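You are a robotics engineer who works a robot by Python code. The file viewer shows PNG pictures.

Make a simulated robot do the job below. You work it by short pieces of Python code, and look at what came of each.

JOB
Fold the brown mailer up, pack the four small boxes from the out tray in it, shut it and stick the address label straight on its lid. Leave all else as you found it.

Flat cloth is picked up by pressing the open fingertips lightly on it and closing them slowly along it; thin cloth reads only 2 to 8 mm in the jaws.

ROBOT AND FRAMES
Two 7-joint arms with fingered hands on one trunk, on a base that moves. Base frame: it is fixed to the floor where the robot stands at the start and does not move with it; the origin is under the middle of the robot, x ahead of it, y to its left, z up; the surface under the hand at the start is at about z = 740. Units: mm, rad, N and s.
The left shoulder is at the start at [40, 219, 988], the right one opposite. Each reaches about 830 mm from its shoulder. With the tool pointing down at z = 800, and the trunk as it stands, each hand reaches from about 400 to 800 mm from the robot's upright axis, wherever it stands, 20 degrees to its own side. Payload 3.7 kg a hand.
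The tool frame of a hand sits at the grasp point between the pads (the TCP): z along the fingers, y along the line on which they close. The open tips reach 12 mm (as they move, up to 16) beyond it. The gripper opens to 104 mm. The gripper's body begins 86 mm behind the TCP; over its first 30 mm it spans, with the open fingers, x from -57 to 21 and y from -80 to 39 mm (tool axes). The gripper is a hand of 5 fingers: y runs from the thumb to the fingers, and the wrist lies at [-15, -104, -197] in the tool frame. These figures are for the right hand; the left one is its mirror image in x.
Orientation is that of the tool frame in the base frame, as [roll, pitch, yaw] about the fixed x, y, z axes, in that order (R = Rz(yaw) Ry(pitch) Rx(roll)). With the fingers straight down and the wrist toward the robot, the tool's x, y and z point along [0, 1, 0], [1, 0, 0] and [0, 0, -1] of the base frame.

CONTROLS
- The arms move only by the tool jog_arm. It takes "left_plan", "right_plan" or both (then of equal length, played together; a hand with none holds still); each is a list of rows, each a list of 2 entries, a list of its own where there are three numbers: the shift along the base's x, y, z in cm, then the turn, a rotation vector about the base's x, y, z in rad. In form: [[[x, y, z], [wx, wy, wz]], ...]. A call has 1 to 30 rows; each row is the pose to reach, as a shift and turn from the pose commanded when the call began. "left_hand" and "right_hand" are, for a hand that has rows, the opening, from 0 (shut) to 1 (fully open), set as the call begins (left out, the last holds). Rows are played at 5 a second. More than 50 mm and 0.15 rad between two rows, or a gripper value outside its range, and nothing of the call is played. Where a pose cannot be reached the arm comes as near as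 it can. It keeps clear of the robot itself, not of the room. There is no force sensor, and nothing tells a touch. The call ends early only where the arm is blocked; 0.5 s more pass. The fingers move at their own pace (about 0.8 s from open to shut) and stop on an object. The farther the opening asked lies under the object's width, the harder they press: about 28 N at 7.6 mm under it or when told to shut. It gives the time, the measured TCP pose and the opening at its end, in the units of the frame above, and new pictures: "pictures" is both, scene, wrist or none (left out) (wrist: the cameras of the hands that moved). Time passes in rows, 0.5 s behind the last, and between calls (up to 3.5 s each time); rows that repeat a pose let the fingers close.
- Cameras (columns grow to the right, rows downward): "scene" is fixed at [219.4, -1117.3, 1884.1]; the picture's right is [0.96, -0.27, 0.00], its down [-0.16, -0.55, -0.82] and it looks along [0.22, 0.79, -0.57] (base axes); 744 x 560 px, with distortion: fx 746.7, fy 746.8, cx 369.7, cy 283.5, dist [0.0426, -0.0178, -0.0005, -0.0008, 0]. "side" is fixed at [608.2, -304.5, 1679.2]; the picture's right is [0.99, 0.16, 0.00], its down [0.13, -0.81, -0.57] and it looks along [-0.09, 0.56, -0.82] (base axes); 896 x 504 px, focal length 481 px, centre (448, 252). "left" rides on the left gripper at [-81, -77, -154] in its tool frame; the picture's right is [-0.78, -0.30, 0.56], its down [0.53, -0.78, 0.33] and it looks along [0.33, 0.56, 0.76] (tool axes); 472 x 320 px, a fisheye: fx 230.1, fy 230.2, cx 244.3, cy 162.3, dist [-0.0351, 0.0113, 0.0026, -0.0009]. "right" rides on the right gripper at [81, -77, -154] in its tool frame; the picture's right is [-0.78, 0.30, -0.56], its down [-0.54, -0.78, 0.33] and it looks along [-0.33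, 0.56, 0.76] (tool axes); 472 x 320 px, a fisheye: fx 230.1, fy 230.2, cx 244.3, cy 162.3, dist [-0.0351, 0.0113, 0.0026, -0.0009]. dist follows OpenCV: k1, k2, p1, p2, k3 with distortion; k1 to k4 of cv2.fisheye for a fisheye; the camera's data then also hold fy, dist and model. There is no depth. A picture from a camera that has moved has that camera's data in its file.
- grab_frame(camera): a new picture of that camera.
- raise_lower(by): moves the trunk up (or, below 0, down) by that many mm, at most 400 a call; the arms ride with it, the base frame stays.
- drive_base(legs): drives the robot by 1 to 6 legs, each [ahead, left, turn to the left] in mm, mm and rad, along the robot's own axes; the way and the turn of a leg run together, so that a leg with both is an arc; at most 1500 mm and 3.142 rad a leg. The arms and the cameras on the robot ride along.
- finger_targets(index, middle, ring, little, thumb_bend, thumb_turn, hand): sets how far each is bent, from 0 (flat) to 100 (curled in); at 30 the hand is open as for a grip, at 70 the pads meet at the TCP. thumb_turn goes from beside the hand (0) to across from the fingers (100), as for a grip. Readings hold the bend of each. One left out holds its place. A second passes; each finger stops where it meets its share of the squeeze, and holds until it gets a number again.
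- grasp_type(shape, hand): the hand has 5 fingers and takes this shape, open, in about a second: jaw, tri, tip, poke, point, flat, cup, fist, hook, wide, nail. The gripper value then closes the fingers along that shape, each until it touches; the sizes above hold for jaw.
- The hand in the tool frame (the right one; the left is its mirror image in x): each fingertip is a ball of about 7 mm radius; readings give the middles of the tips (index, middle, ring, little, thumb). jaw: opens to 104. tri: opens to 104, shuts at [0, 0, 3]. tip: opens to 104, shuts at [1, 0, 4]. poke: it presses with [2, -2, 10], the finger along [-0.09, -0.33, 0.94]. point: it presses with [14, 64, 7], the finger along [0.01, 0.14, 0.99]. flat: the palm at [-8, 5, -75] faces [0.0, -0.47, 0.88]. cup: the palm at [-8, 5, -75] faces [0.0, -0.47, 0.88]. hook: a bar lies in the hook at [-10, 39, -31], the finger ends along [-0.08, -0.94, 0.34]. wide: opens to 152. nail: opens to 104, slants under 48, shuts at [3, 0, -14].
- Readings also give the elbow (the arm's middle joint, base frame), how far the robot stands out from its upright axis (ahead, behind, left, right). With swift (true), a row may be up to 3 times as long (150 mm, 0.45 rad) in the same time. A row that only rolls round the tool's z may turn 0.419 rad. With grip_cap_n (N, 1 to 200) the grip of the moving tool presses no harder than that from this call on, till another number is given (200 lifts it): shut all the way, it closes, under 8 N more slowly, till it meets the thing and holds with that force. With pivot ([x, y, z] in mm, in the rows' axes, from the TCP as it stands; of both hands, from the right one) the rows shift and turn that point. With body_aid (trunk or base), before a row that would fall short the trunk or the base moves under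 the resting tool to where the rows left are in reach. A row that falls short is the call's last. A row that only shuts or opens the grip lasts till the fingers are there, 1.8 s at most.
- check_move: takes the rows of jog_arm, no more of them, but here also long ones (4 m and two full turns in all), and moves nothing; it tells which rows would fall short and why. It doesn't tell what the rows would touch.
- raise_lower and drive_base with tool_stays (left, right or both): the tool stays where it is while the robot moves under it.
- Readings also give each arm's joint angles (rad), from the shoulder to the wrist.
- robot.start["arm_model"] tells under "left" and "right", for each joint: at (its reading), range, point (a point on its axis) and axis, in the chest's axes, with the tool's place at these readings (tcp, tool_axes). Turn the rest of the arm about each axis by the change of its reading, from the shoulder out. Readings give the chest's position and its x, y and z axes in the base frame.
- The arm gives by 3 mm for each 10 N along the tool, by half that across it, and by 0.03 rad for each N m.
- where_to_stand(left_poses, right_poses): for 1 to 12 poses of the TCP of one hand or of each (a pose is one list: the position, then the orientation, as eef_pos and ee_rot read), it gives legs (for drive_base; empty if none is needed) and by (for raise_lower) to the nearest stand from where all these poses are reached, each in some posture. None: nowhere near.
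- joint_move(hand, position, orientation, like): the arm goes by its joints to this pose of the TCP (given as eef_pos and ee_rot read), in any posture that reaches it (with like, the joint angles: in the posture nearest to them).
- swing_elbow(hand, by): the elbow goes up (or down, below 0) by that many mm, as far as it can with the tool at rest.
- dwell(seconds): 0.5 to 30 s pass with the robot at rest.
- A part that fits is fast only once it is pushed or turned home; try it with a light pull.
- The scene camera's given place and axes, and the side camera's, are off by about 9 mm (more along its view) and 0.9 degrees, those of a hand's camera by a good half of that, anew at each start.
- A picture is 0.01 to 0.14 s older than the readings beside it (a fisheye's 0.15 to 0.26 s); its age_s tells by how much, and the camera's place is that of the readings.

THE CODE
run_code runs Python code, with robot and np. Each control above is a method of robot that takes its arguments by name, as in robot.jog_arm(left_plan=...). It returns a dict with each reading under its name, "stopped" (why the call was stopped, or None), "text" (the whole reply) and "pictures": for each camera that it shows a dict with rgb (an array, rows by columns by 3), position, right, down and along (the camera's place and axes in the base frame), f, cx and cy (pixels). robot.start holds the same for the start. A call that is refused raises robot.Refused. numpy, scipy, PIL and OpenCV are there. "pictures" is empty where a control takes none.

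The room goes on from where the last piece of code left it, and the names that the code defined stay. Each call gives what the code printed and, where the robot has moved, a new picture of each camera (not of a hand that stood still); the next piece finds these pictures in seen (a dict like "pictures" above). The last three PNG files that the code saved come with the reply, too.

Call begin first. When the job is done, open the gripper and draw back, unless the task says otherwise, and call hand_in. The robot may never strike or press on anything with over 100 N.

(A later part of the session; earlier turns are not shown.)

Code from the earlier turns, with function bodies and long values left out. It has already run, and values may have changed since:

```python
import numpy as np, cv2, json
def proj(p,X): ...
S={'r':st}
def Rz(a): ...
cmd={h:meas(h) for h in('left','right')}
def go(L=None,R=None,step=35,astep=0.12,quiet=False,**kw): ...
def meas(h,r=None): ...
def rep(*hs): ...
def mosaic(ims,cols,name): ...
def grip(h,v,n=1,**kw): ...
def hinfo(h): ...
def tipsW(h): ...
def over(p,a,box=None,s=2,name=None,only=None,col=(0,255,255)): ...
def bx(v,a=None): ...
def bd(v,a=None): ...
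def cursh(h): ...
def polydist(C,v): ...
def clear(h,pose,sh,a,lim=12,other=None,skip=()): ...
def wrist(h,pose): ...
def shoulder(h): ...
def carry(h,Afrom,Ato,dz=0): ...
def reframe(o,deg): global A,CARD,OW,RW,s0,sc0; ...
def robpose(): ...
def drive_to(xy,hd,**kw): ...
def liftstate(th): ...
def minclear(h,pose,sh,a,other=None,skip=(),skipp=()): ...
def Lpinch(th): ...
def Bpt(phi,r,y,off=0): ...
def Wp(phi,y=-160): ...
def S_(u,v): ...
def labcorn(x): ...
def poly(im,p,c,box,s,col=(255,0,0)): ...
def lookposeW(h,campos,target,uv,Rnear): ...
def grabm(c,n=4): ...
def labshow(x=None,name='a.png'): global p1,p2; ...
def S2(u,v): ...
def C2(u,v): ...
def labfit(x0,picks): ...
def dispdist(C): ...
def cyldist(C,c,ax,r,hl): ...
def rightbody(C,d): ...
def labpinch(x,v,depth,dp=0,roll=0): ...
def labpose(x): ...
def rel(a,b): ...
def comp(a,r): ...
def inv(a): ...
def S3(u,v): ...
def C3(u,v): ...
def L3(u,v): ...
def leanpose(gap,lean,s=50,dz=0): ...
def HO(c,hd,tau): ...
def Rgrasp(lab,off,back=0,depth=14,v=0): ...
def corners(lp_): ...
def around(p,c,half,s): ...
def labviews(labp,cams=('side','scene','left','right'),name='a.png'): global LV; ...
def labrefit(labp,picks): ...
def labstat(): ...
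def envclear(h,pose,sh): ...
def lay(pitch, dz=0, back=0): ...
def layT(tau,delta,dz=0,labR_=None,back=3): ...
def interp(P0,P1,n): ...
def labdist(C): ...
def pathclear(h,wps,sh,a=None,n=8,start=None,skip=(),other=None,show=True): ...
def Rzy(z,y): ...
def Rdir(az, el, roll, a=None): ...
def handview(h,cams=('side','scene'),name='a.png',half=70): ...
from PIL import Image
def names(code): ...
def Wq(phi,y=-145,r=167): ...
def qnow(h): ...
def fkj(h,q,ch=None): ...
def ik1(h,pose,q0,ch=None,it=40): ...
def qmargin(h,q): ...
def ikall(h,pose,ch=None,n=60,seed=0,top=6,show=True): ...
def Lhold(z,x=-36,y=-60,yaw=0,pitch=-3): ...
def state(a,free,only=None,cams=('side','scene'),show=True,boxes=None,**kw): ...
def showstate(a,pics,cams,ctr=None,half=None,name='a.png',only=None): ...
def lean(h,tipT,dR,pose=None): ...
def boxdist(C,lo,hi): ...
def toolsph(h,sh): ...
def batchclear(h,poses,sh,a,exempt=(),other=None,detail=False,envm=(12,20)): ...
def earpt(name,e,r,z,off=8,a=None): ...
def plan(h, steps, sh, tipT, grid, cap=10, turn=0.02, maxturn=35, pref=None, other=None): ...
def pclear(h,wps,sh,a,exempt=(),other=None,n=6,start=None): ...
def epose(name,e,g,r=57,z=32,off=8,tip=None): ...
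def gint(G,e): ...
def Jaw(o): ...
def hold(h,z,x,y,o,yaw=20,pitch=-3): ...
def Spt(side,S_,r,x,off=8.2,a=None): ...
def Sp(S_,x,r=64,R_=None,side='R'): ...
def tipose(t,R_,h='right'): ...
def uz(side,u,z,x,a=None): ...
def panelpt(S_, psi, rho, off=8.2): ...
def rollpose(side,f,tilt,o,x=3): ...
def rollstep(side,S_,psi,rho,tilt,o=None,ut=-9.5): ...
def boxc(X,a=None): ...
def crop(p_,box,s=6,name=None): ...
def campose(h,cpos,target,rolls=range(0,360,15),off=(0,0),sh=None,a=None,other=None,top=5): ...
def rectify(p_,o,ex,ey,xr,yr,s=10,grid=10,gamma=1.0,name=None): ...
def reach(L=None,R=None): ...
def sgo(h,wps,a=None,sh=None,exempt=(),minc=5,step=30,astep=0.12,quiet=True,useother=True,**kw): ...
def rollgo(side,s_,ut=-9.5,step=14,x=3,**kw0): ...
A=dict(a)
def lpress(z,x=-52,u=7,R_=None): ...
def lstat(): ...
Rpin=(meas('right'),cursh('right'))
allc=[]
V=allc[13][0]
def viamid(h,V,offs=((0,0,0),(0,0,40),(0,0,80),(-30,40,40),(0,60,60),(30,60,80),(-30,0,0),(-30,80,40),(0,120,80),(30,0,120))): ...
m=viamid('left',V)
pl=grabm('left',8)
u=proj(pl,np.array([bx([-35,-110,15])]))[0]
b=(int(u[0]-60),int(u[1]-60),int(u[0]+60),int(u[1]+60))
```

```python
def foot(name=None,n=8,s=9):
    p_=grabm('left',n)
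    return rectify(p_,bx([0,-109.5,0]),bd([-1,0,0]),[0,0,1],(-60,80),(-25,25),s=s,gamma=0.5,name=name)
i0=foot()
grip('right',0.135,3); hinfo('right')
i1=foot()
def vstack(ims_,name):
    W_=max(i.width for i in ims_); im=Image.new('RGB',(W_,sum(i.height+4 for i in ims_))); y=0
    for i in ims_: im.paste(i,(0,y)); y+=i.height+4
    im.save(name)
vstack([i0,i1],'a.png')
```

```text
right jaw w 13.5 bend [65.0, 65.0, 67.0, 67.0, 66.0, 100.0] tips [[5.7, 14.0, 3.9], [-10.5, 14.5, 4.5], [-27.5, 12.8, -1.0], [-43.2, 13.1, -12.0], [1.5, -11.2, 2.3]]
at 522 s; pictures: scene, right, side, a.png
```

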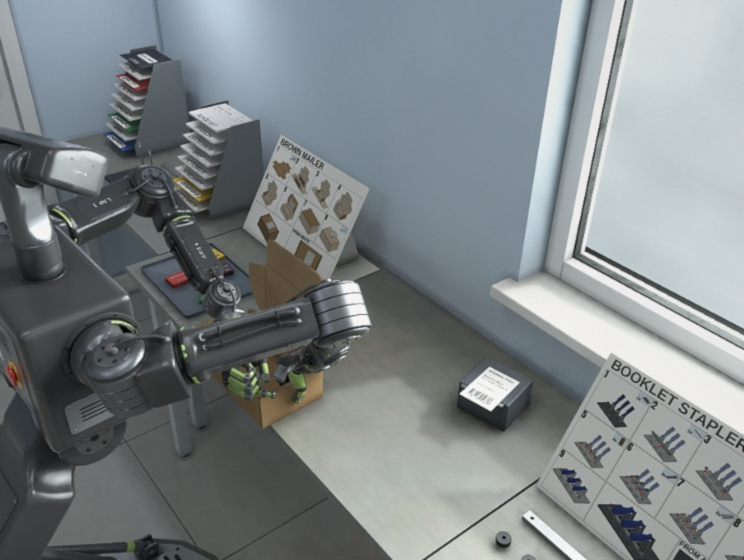

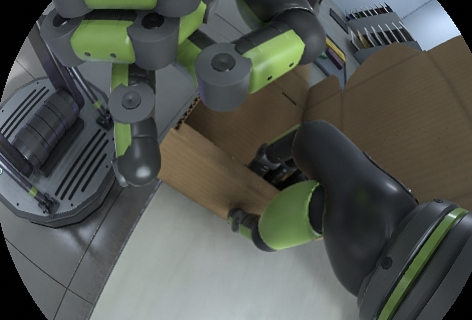

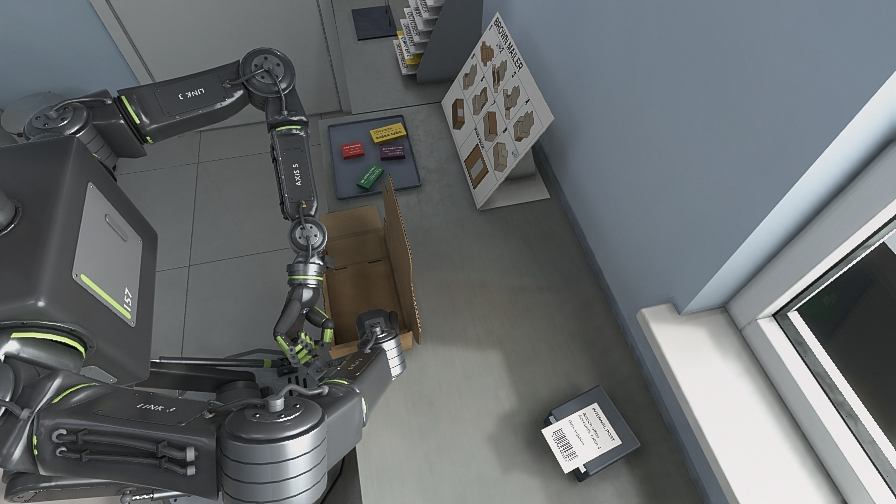

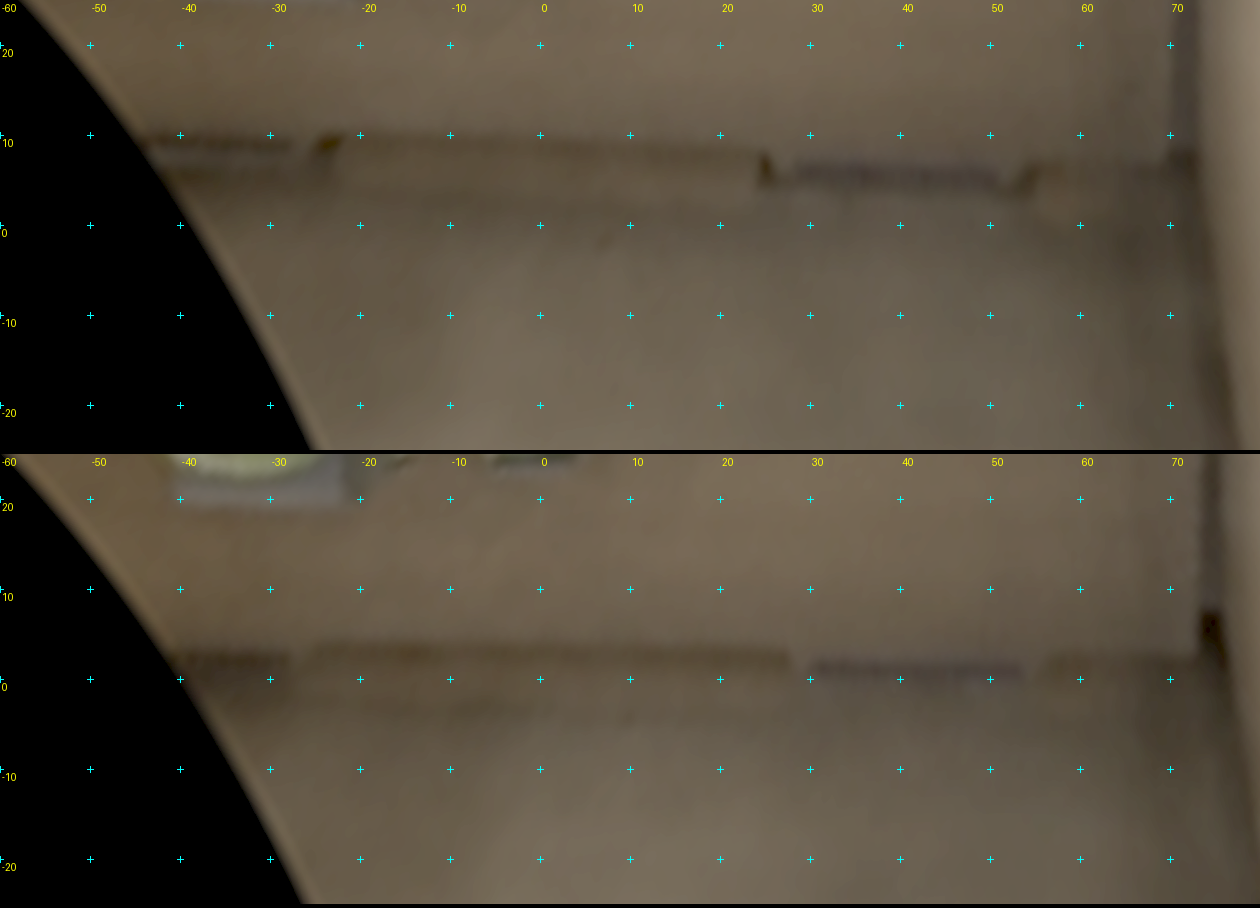

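```python
grip('right',0.2,3); hinfo('right')
i2=foot()
vstack([i0,i1,i2],'a.png')
```

```text
right jaw w 20.5 bend [63.0, 62.0, 64.0, 65.0, 63.0, 100.0] tips [[7.0, 17.9, 2.7], [-11.1, 17.3, 3.8], [-27.2, 15.9, -1.1], [-42.8, 15.9, -11.8], [0.1, -13.9, 1.6]]
at 523 s; pictures: scene, right, side, a.png
```

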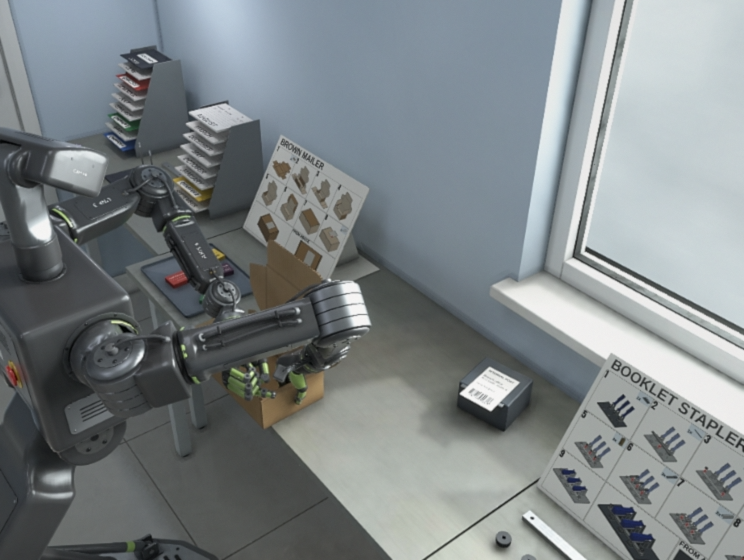

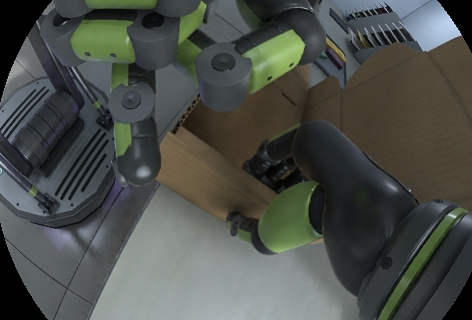

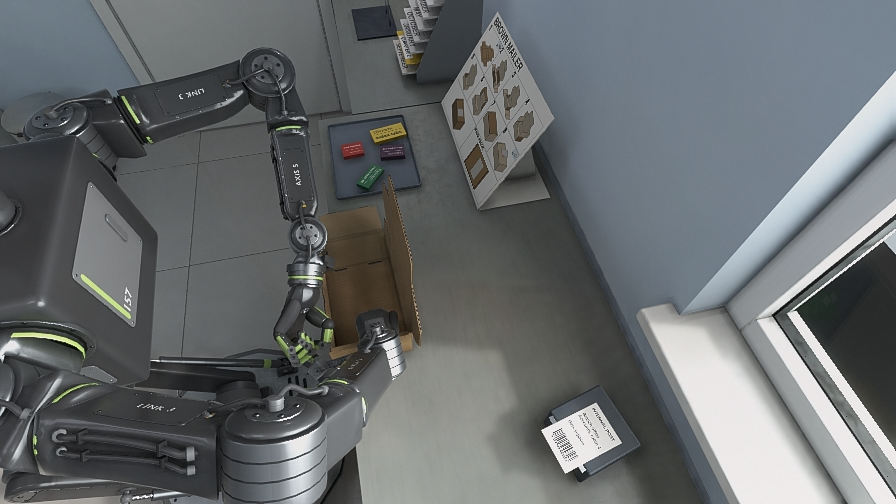

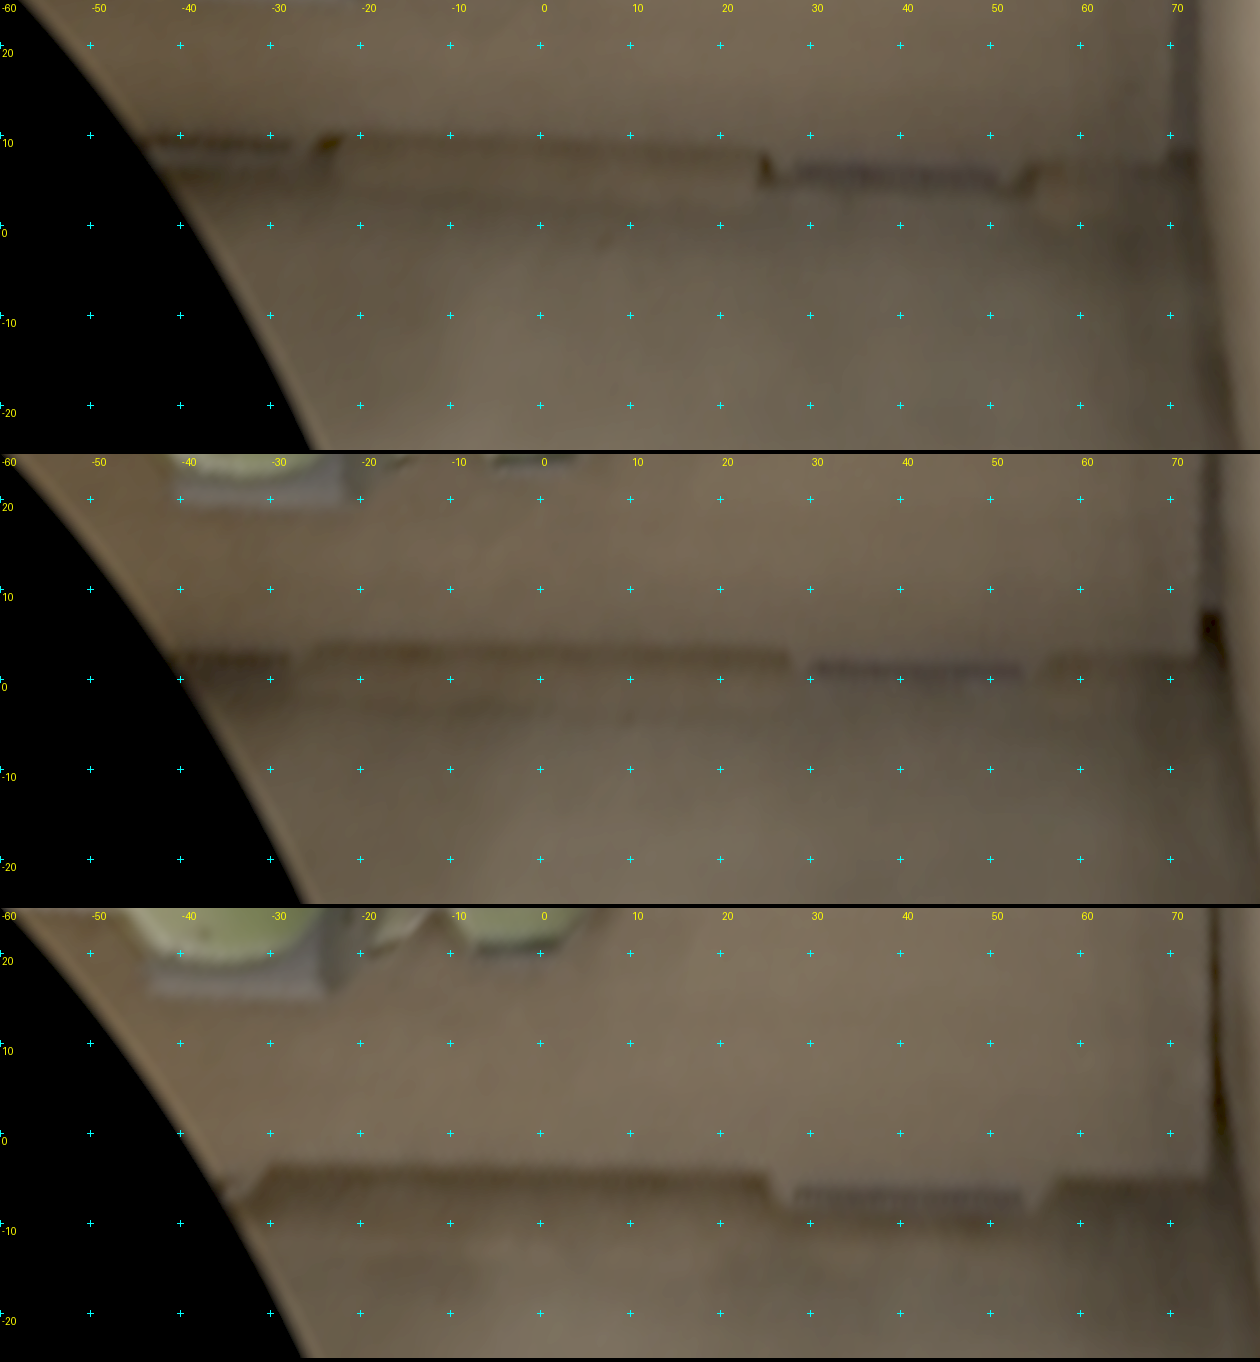

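```python
grip('right',0.0,2)
a,pics=state(dict(A,SR=91,PR=72,IR=108),['x','y','yaw'],cams=('side','scene','right','left'),show=False)
A=dict(a)
print('tcp in box',boxc(meas('right')[0]),'cmd',boxc(cmd['right'][0]))
T_=boxc(tipsW('right')); T_[:,1]=118.3-abs(T_[:,1]); print(T_)
Ct,r_,nm_=toolsph('right',cursh('right'))
for k in ('palm','th1','th2','idx1','mid1','ring1'):
    m=nm_==k; print(k,r_[m][0],Ct[m].round().tolist()[:40:2 if k=='palm' else 3])
def wallpose(side,z,tilt,x=4,u=4.0,ycen=1.5):
    sg=1 if side=='R' else -1; R_=Rdir(90*sg,90-tilt,0)
    return (uz(side,u,z,x)-R_@np.array([0,ycen,3.]),R_)
for tilt in (0,8,15,22):
    for z_ in (24,18,13):
        print(tilt,z_,[c for c in clear('right',wallpose('R',z_,tilt),cursh('right'),A,lim=6) if not c.startswith(('FER','BER'))])
pl=grabm('left',4); crop(pl,(240,150,472,320),5,'a.png')
```

```text
{'x': -38.5, 'y': 2.6, 'yaw': 1.1} n [457, 298, 190, 118] med 0.46
tcp in box [   4.49 -116.99   43.2 ] cmd [   4.63 -117.87   43.06]
[[-2.1  15.19 40.22]
 [15.19 15.63 40.34]
 [31.86 16.12 43.86]
 [47.39 15.93 56.36]
 [ 4.17 -6.3  42.66]]
palm 22.0 [[-25.0, -40.0, -117.0], [-15.0, -40.0, -117.0], [-5.0, -40.0, -117.0], [-27.0, -24.0, -109.0], [-16.0, -24.0, -109.0], [-5.0, -24.0, -109.0], [-38.0, -8.0, -101.0], [-28.0, -8.0, -101.0], [-17.0, -8.0, -101.0], [-6.0, -8.0, -101.0], [4.0, -8.0, -101.0], [-37.0, 10.0, -91.0], [-27.0, 10.0, -91.0], [-17.0, 10.0, -91.0], [-7.0, 10.0, -91.0], [3.0, 10.0, -91.0], [-45.0, 26.0, -81.0], [-35.0, 26.0, -81.0], [-25.0, 26.0, -81.0], [-14.0, 26.0, -81.0]]
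th1 14.0 [[5.0, -22.0, -105.0], [4.0, -23.0, -89.0], [4.0, -24.0, -73.0], [3.0, -25.0, -56.0]]
th2 9.5 [[3.0, -25.0, -51.0], [2.0, -22.0, -35.0], [1.0, -18.0, -19.0]]
idx1 9.5 [[12.0, 34.0, -83.0], [11.0, 32.0, -67.0], [10.0, 30.0, -52.0], [9.0, 28.0, -36.0]]
mid1 9.5 [[-9.0, 36.0, -82.0], [-9.0, 38.0, -67.0], [-10.0, 40.0, -52.0], [-10.0, 42.0, -37.0]]
ring1 9.5 [[-29.0, 33.0, -83.0], [-29.0, 35.0, -67.0], [-29.0, 36.0, -51.0], [-28.0, 38.0, -35.0]]
0 24 ['SR-th3 -3', 'IR-lit3 -0']
0 18 ['SR-th3 -3', 'IR-lit3 -0']
0 13 ['base-idx3 5', 'SR-th3 -3', 'IR-lit3 -0']
8 24 ['SR-th3 -3', 'PR-lit1 -0', 'IR-lit3 -3']
8 18 ['SR-th3 -3', 'PR-lit1 -0', 'IR-lit3 -3']
8 13 ['SR-th3 -3', 'PR-lit1 -1', 'IR-lit3 -3']
15 24 ['SR-th3 -3', 'PR-lit1 -6', 'IR-lit1 -7']
15 18 ['SR-th3 -3', 'PR-lit1 -7', 'IR-lit1 -8']
15 13 ['base-th3 5', 'SR-th3 -3', 'PR-lit1 -7', 'IR-lit1 -8']
22 24 ['SR-lit1 -6', 'PR-lit1 -9', 'IR-lit2 -8']
22 18 ['SR-lit1 -8', 'PR-lit1 -9', 'IR-idx1 -9']
22 13 ['base-th3 4', 'SR-lit1 -9', 'PR-lit1 -9', 'IR-idx1 -10', 'table-th3 5']
at 524 s; pictures: scene, right, side, a.png
```

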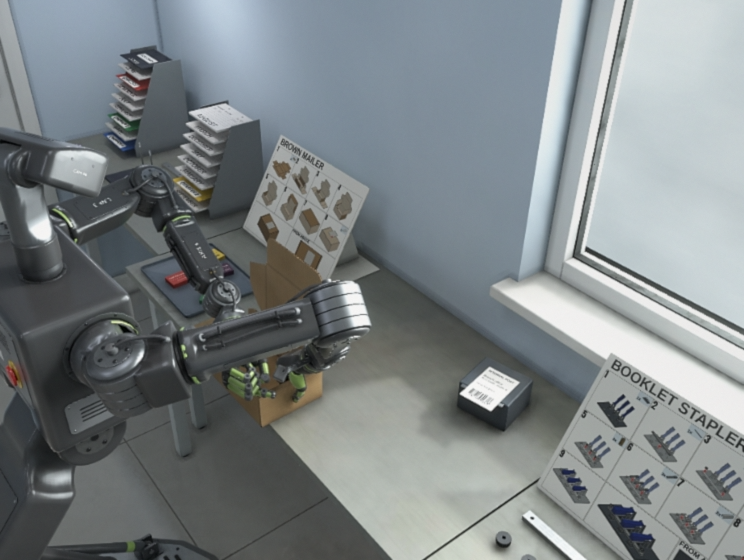

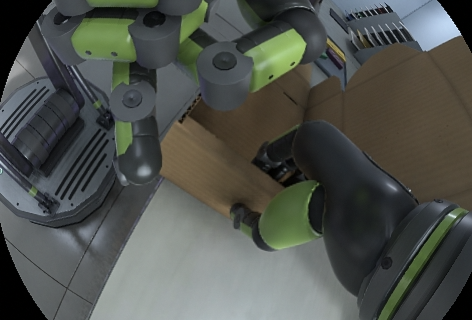

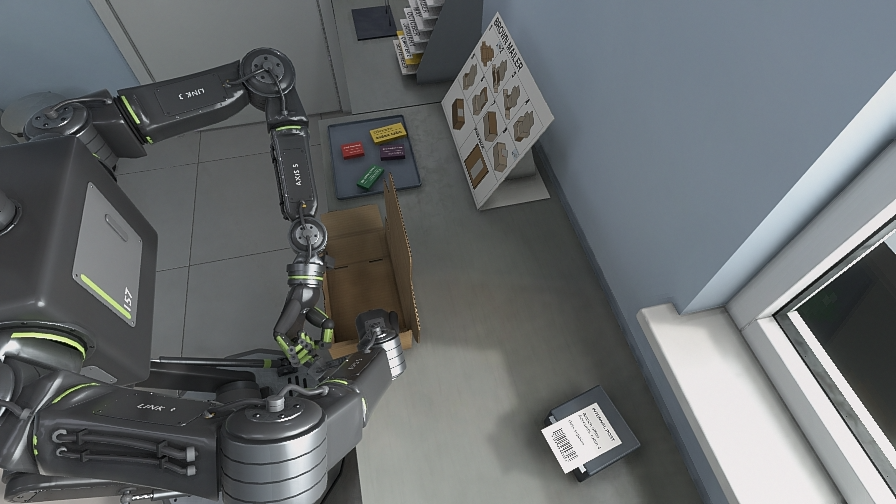

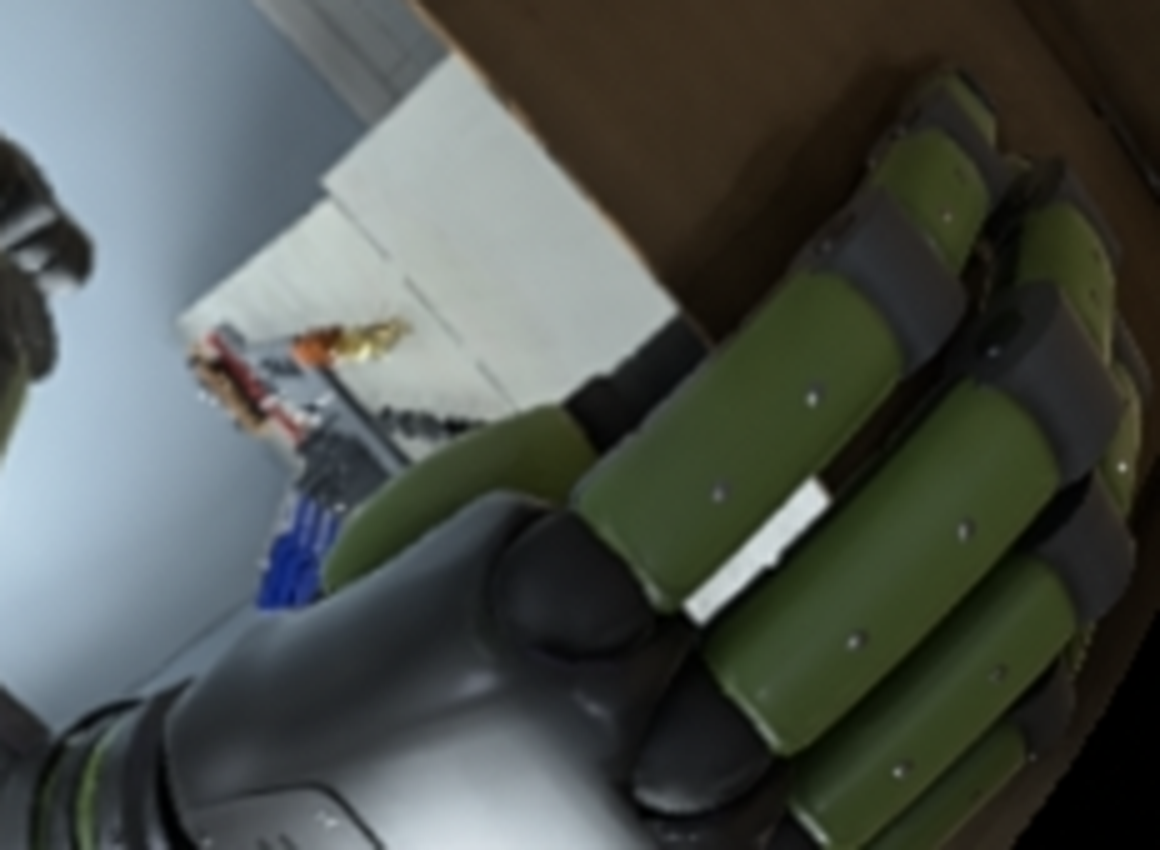

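```python
Rpin=(meas('right'),cursh('right'))
allc=[]
for cp_ in ([-150,-75,135],[-140,-60,150],[-160,-95,130]):
  for off in ((0.6,-0.4),(0.9,-0.3),(0.9,0.2),(0.2,-0.5),(-0.3,-0.5)):
    print(cp_,off); cands=campose('left',bx(cp_),bx([-74,-113,80]),off=off,other=Rpin,top=1); allc.append(cands[:1])
```

```text
[-150, -75, 135] (0.6, -0.4)
[-150, -75, 135] (0.9, -0.3)
turn 128 margin 0.78 clear 17 other-idx1 [ -7. -18. 853.]
[-150, -75, 135] (0.9, 0.2)
turn 35 margin 0.12 clear 29 other-palm [-107. -243.  836.]
[-150, -75, 135] (0.2, -0.5)
turn 120 margin 0.43 clear 13 SR-idx1 [-147. -207.  745.]
[-150, -75, 135] (-0.3, -0.5)
turn 114 margin 0.39 clear 19 torso-wrist [ -68. -223.  871.]
[-140, -60, 150] (0.6, -0.4)
turn 47 margin 0.09 clear 12 other-th1 [-103. -234.  870.]
[-140, -60, 150] (0.9, -0.3)
turn 34 margin 0.21 clear 13 other-th1 [-124. -242.  875.]
[-140, -60, 150] (0.9, 0.2)
turn 26 margin 0.49 clear 40 other-th1 [-145. -236.  828.]
[-140, -60, 150] (0.2, -0.5)
turn 131 margin 0.69 clear 15 F-idx1 [-179. -164.  732.]
[-140, -60, 150] (-0.3, -0.5)
turn 115 margin 0.59 clear 16 torso-wrist [-118. -235.  848.]
[-160, -95, 130] (0.6, -0.4)
turn 137 margin 0.43 clear 13 other-idx1 [-34.  -3. 838.]
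[-160, -95, 130] (0.9, -0.3)
turn 112 margin 0.50 clear 22 other-idx1 [-16. -52. 910.]
[-160, -95, 130] (0.9, 0.2)
turn 48 margin 0.35 clear 24 other-flange [ -85. -241.  824.]
[-160, -95, 130] (0.2, -0.5)
[-160, -95, 130] (-0.3, -0.5)
turn 123 margin 0.29 clear 16 table-palm [ -51. -217.  867.]
at 524 s; pictures: none, as the robot has not moved
```

```python
V=allc[7][0]
sgo('left',[viamid('left',V),V],minc=8)
pl=grabm('left',8)
u=proj(pl,np.array([bx([-70,-112,78])]))[0]; b=(int(u[0]-45),int(u[1]-45),int(u[0]+45),int(u[1]+45))
mosaic([crop(pl,b,8),over(pl,A,box=b,s=8)],2,'a.png')
rectify(pl,bx([-74.5,-118.3,0]),bd([0,1,0]),[0,0,1],(-20,35),(55,100),s=20,gamma=0.6,grid=5,name='b.png')
```

```text
via 25 other-lit2 369.6455259604805
left moved; least clearance 28 wp0 other-lit2; err 2.5
at 526 s; pictures: scene, left, side, a.png, b.png
```

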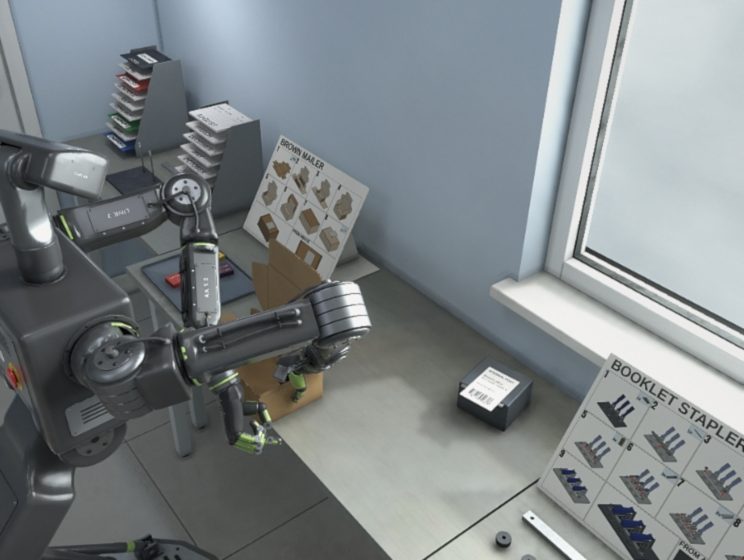

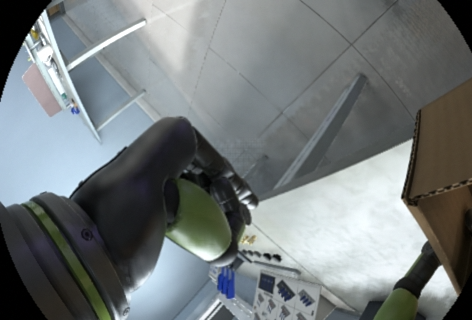

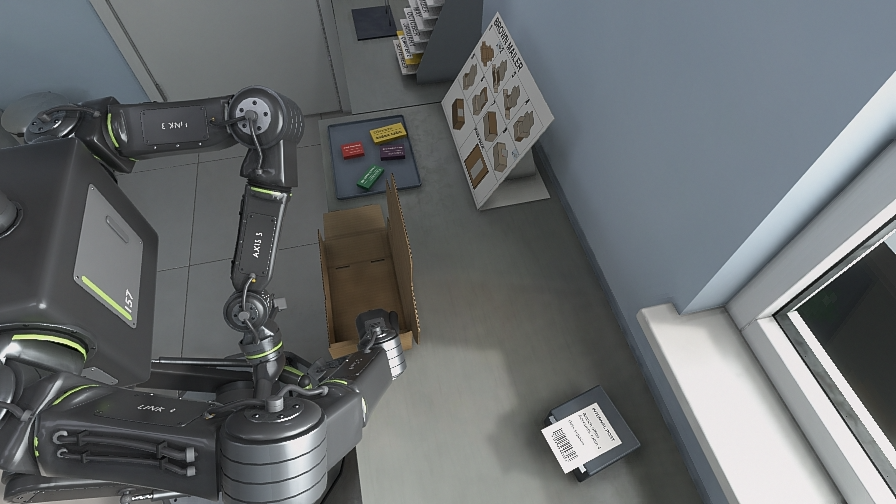

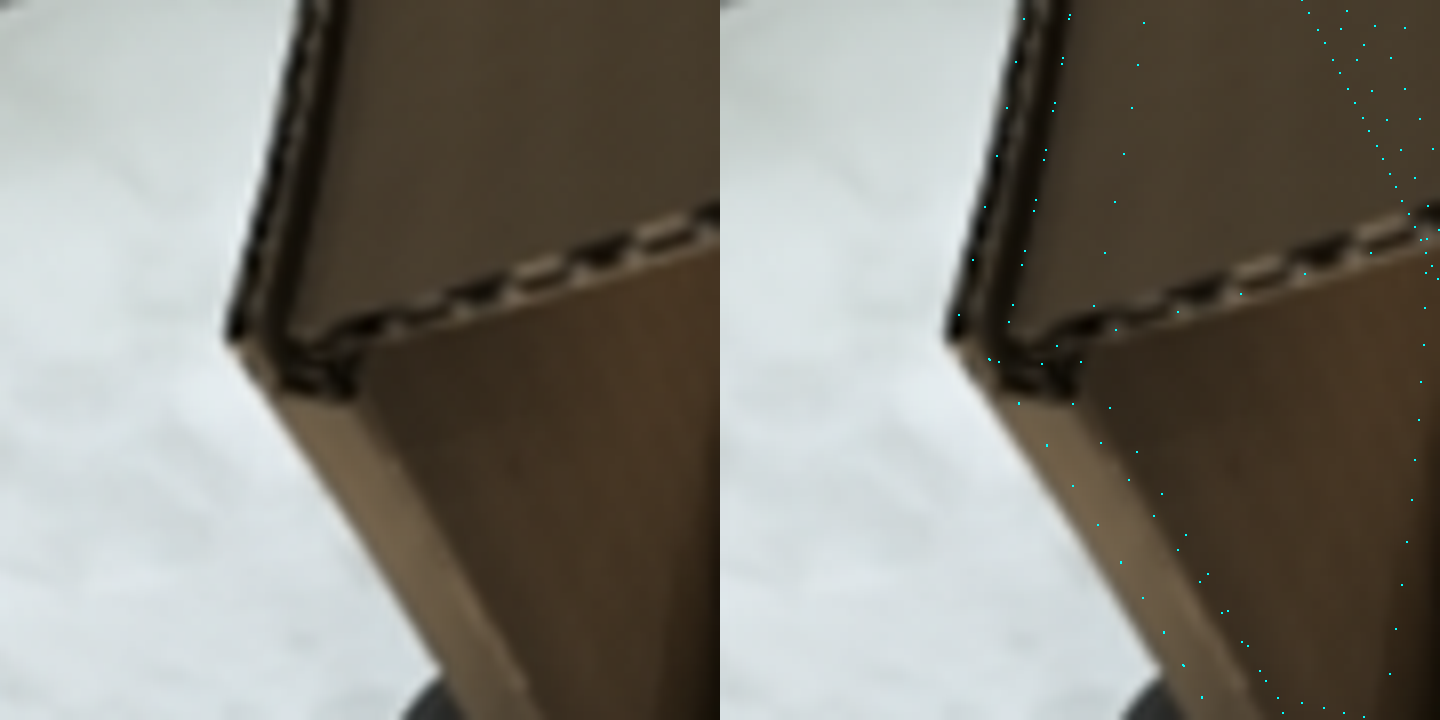

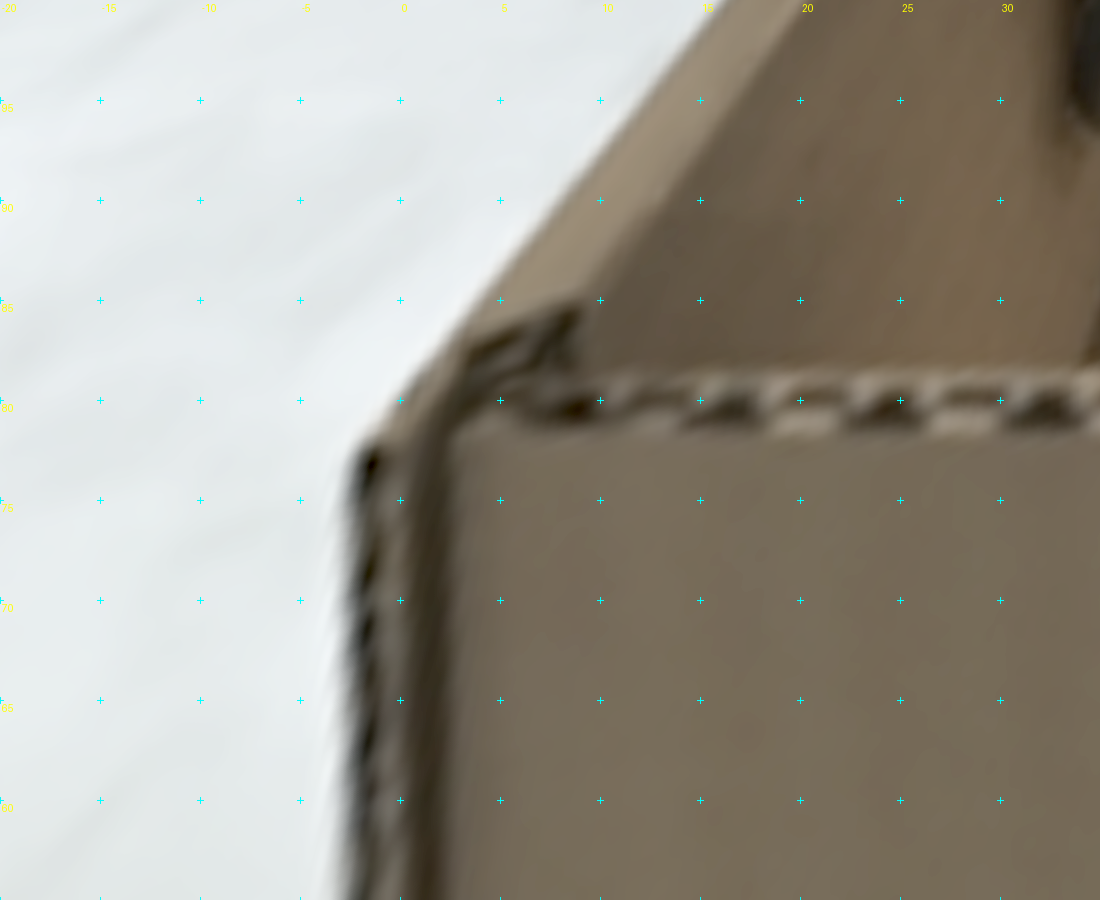

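```python
def xsec(cam='left',n=5,s=11):
    p_=grabm(cam,n)
    return rectify(p_,bx([-74.5,-118.3,0]),bd([0,1,0]),[0,0,1],(-10,22),(68,94),s=s,gamma=0.6,grid=5)
def rstat():
    T_=boxc(tipsW('right')); T_[:,1]=118.3-abs(T_[:,1])
    print('mid',T_[1,1:].round(1),'idx',T_[0,1:].round(1),'thumb',T_[4,1:].round(1),'err',((meas('right')[0]-cmd['right'][0])@Rz(A['yaw'])).round(1),'w',S['r']['right_grip_width'])
seq=[xsec()]
grip('right',0,2,grip_cap_n=18); rstat(); seq.append(xsec())
for k in range(5):
    go(R=[cmd['right'][0]+np.array([0,0,-4.])],step=3,quiet=True); rstat(); seq.append(xsec())
mosaic(seq,4,'a.png')
```

```text
mid [14.  40.1] idx [13.8 38.7] thumb [-4.1 41.5] err [-0.5  1.  -0.4] w 10.8
mid [14.  38.4] idx [13.4 38.6] thumb [-5.  39.3] err [0.3 1.2 2.1] w 10.9
mid [13.  37.5] idx [13.3 38.1] thumb [-5.1 38.8] err [-0.4  1.1  5.6] w 11.1
mid [13.7 36.4] idx [14.  36.9] thumb [-4.8 38.3] err [0.8 1.8 8.4] w 11.4
mid [13.3 34.3] idx [13.2 34.4] thumb [-5.3 36.1] err [ 0.4  1.3 10.3] w 11.4
mid [13.8 29.5] idx [13.7 29.6] thumb [-5.  31.7] err [-0.4  1.9  9.5] w 11.4
at 531 s; pictures: scene, right, side, a.png
```

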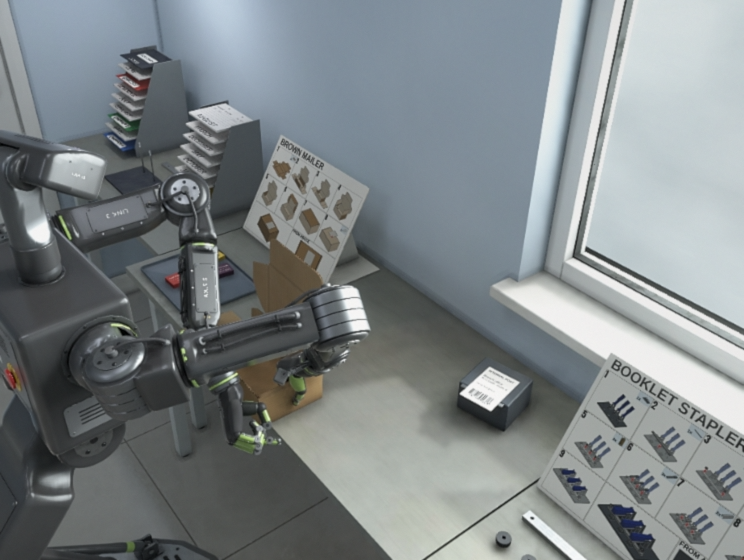

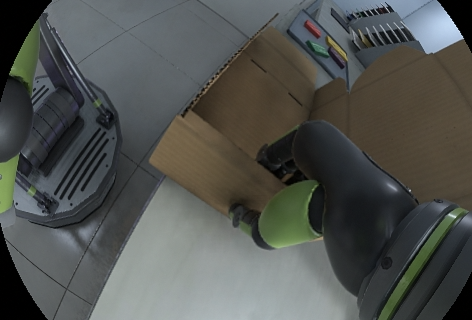

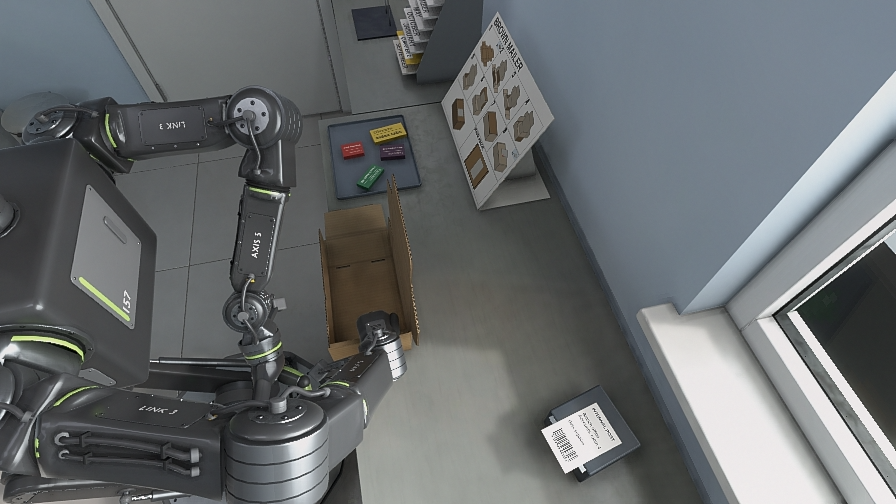

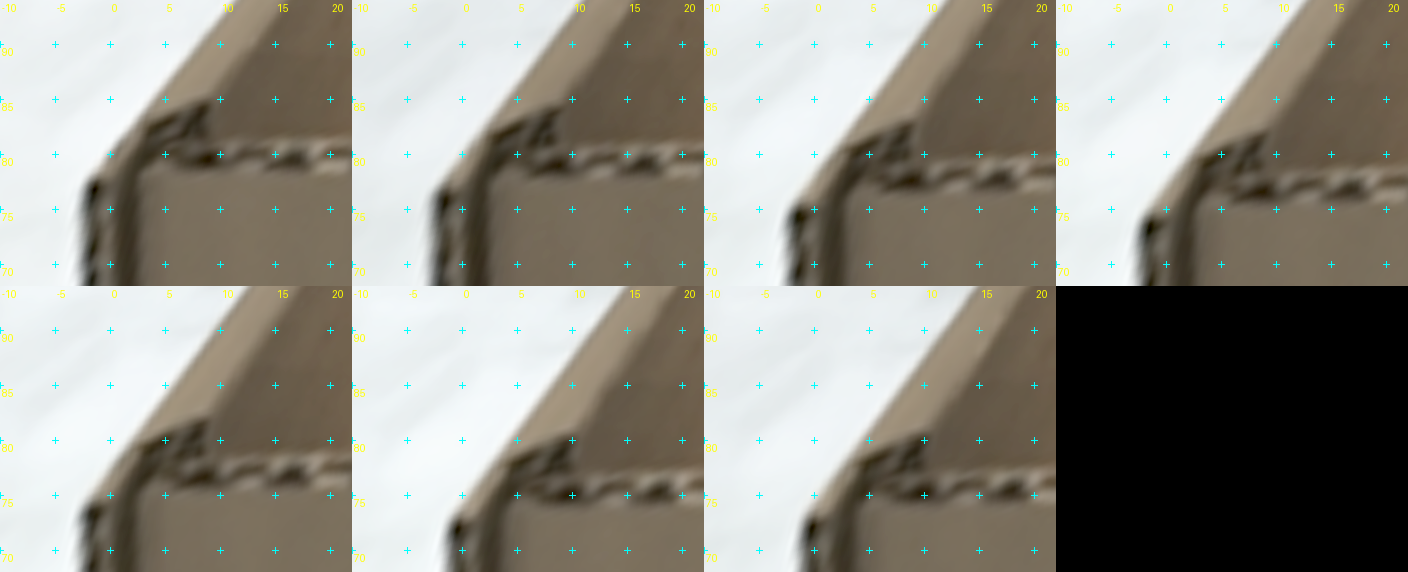

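```python
Rpin=(meas('right'),cursh('right'))
allc=[]
for cp_ in ([-58,-55,135],[-58,-35,125],[-58,-45,150]):
  for off in ((0.4,-0.4),(0.7,-0.3),(0.9,0.1),(1.2,-0.3)):
    print(cp_,off); cands=campose('left',bx(cp_),bx([-41,-110,5]),off=off,other=Rpin,top=2,rolls=range(0,360,10)); allc.append(cands[:2])
```

```text
[-58, -55, 135] (0.4, -0.4)
turn 20 margin 0.49 clear 13 other-flange [ -84. -218.  782.]
turn 29 margin 0.52 clear 28 other-cam [-103. -216.  779.]
[-58, -55, 135] (0.7, -0.3)
turn 21 margin 0.51 clear 15 other-flange [-122. -220.  789.]
turn 30 margin 0.53 clear 27 other-cam [-142. -212.  783.]
[-58, -55, 135] (0.9, 0.1)
turn 35 margin 0.46 clear 13 other-flange [-163. -198.  773.]
turn 41 margin 0.47 clear 25 other-cam [-178. -184.  765.]
[-58, -55, 135] (1.2, -0.3)
turn 26 margin 0.55 clear 19 other-palm [-147. -228.  820.]
turn 33 margin 0.56 clear 26 other-cam [-170. -216.  812.]
[-58, -35, 125] (0.4, -0.4)
turn 15 margin 0.55 clear 20 SR-palm [ -80. -211.  800.]
turn 25 margin 0.54 clear 22 SR-th1 [-100. -210.  796.]
[-58, -35, 125] (0.7, -0.3)
turn 9 margin 0.61 clear 13 other-palm [ -88. -216.  814.]
turn 14 margin 0.62 clear 30 other-palm [-110. -214.  809.]
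[-58, -35, 125] (0.9, 0.1)
turn 27 margin 0.57 clear 14 other-palm [-127. -210.  803.]
turn 28 margin 0.57 clear 28 other-flange [-146. -203.  796.]
[-58, -35, 125] (1.2, -0.3)
turn 28 margin 0.67 clear 30 F-cam [-146. -215.  839.]
turn 34 margin 0.67 clear 31 F-cam [-169. -205.  829.]
[-58, -45, 150] (0.4, -0.4)
turn 23 margin 0.54 clear 25 other-flange [ -94. -210.  799.]
turn 33 margin 0.57 clear 32 SR-palm [-114. -207.  796.]
[-58, -45, 150] (0.7, -0.3)
turn 17 margin 0.55 clear 18 other-palm [-116. -214.  810.]
turn 26 margin 0.56 clear 34 other-flange [-136. -207.  804.]
[-58, -45, 150] (0.9, 0.1)
turn 35 margin 0.50 clear 22 other-flange [-167. -189.  791.]
turn 42 margin 0.51 clear 35 other-flange [-181. -174.  783.]
[-58, -45, 150] (1.2, -0.3)
turn 24 margin 0.59 clear 18 other-th1 [-137. -223.  843.]
turn 30 margin 0.60 clear 27 other-th1 [-161. -213.  836.]
at 531 s; pictures: none, as the robot has not moved
```

```python
import time,inspect
print(A)
rep()
for i,c in enumerate(allc[:8]):
    print(i,c[0], c[2:] if len(c)>2 else '')
```

```text
{'x': np.float64(-38.451389282881664), 'y': np.float64(2.5702905634871573), 'yaw': np.float64(1.10715157439534), 'F': 91, 'B': np.float64(85.51007632483726), 'lid': 1.0, 'WR': 0, 'BER': np.float64(91.97830847415605), 'FER': 90, 'SR': 91, 'PR': 72, 'IR': 108}
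left pos [-148.38 -238.43  828.3 ] err [-3.08 -1.98  0.14] rerr [-0.13 -0.1   0.02] w 0.0 q [1.75, -0.21, -2.23, 1.94, 0.32, -0.47, -0.24] elb [-118.  109. 1183.]
right pos [ -31.96 -113.34  773.6 ] err [-0.41  1.85  9.54] rerr [ 0.45 -0.32  0.29] w 11.4 q [1.8, 0.47, -2.52, 1.71, -0.24, 0.32, 1.56] elb [-111. -383. 1192.]
0 (array([ -83.66, -218.28,  782.26]), array([[-0.45, -0.63,  0.63],
       [-0.77, -0.08, -0.63],
       [ 0.45, -0.77, -0.46]])) 
1 (array([-121.8 , -220.17,  788.81]), array([[-0.42, -0.79,  0.44],
       [-0.71, -0.02, -0.7 ],
       [ 0.56, -0.61, -0.56]])) 
2 (array([-162.78, -198.19,  773.06]), array([[-0.34, -0.92,  0.2 ],
       [-0.78,  0.15, -0.61],
       [ 0.53, -0.37, -0.76]])) 
3 (array([-147.4 , -227.53,  820.46]), array([[-0.3 , -0.91,  0.28],
       [-0.61, -0.04, -0.79],
       [ 0.73, -0.41, -0.54]])) 
4 (array([ -80.5 , -210.92,  799.91]), array([[-0.42, -0.64,  0.64],
       [-0.7 , -0.21, -0.68],
       [ 0.57, -0.74, -0.36]])) 
5 (array([ -88.14, -216.  ,  813.9 ]), array([[-0.17, -0.82,  0.55],
       [-0.66, -0.32, -0.68],
       [ 0.73, -0.48, -0.48]])) 
6 (array([-127.08, -210.05,  803.32]), array([[-0.02, -0.96,  0.29],
       [-0.7 , -0.19, -0.68],
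       [ 0.71, -0.22, -0.67]])) 
7 (array([-146.46, -214.54,  838.89]), array([[-0.3 , -0.91,  0.28],
       [-0.49, -0.11, -0.87],
       [ 0.82, -0.4 , -0.41]])) 
at 531 s; pictures: none, as the robot has not moved
```

```python
V=allc[5][0] if isinstance(allc[5][0],tuple) else allc[5][1]
print(V[0])
sgo('left',[viamid('left',V),V],minc=8)
p_=grabm('left',8)
from PIL import Image
Image.fromarray(p_['rgb'].astype(np.uint8)).resize((472*3,320*3),Image.LANCZOS).save('l3.png')
im=foot('foot.png')
```

```text
[ -88.14 -216.    813.9 ]
via 13.49674349382694 other-palm 381.68032156838257
left moved; least clearance 13 wp1 other-palm; err 3.3
at 532 s; pictures: scene, left, side, l3.png, foot.png
```

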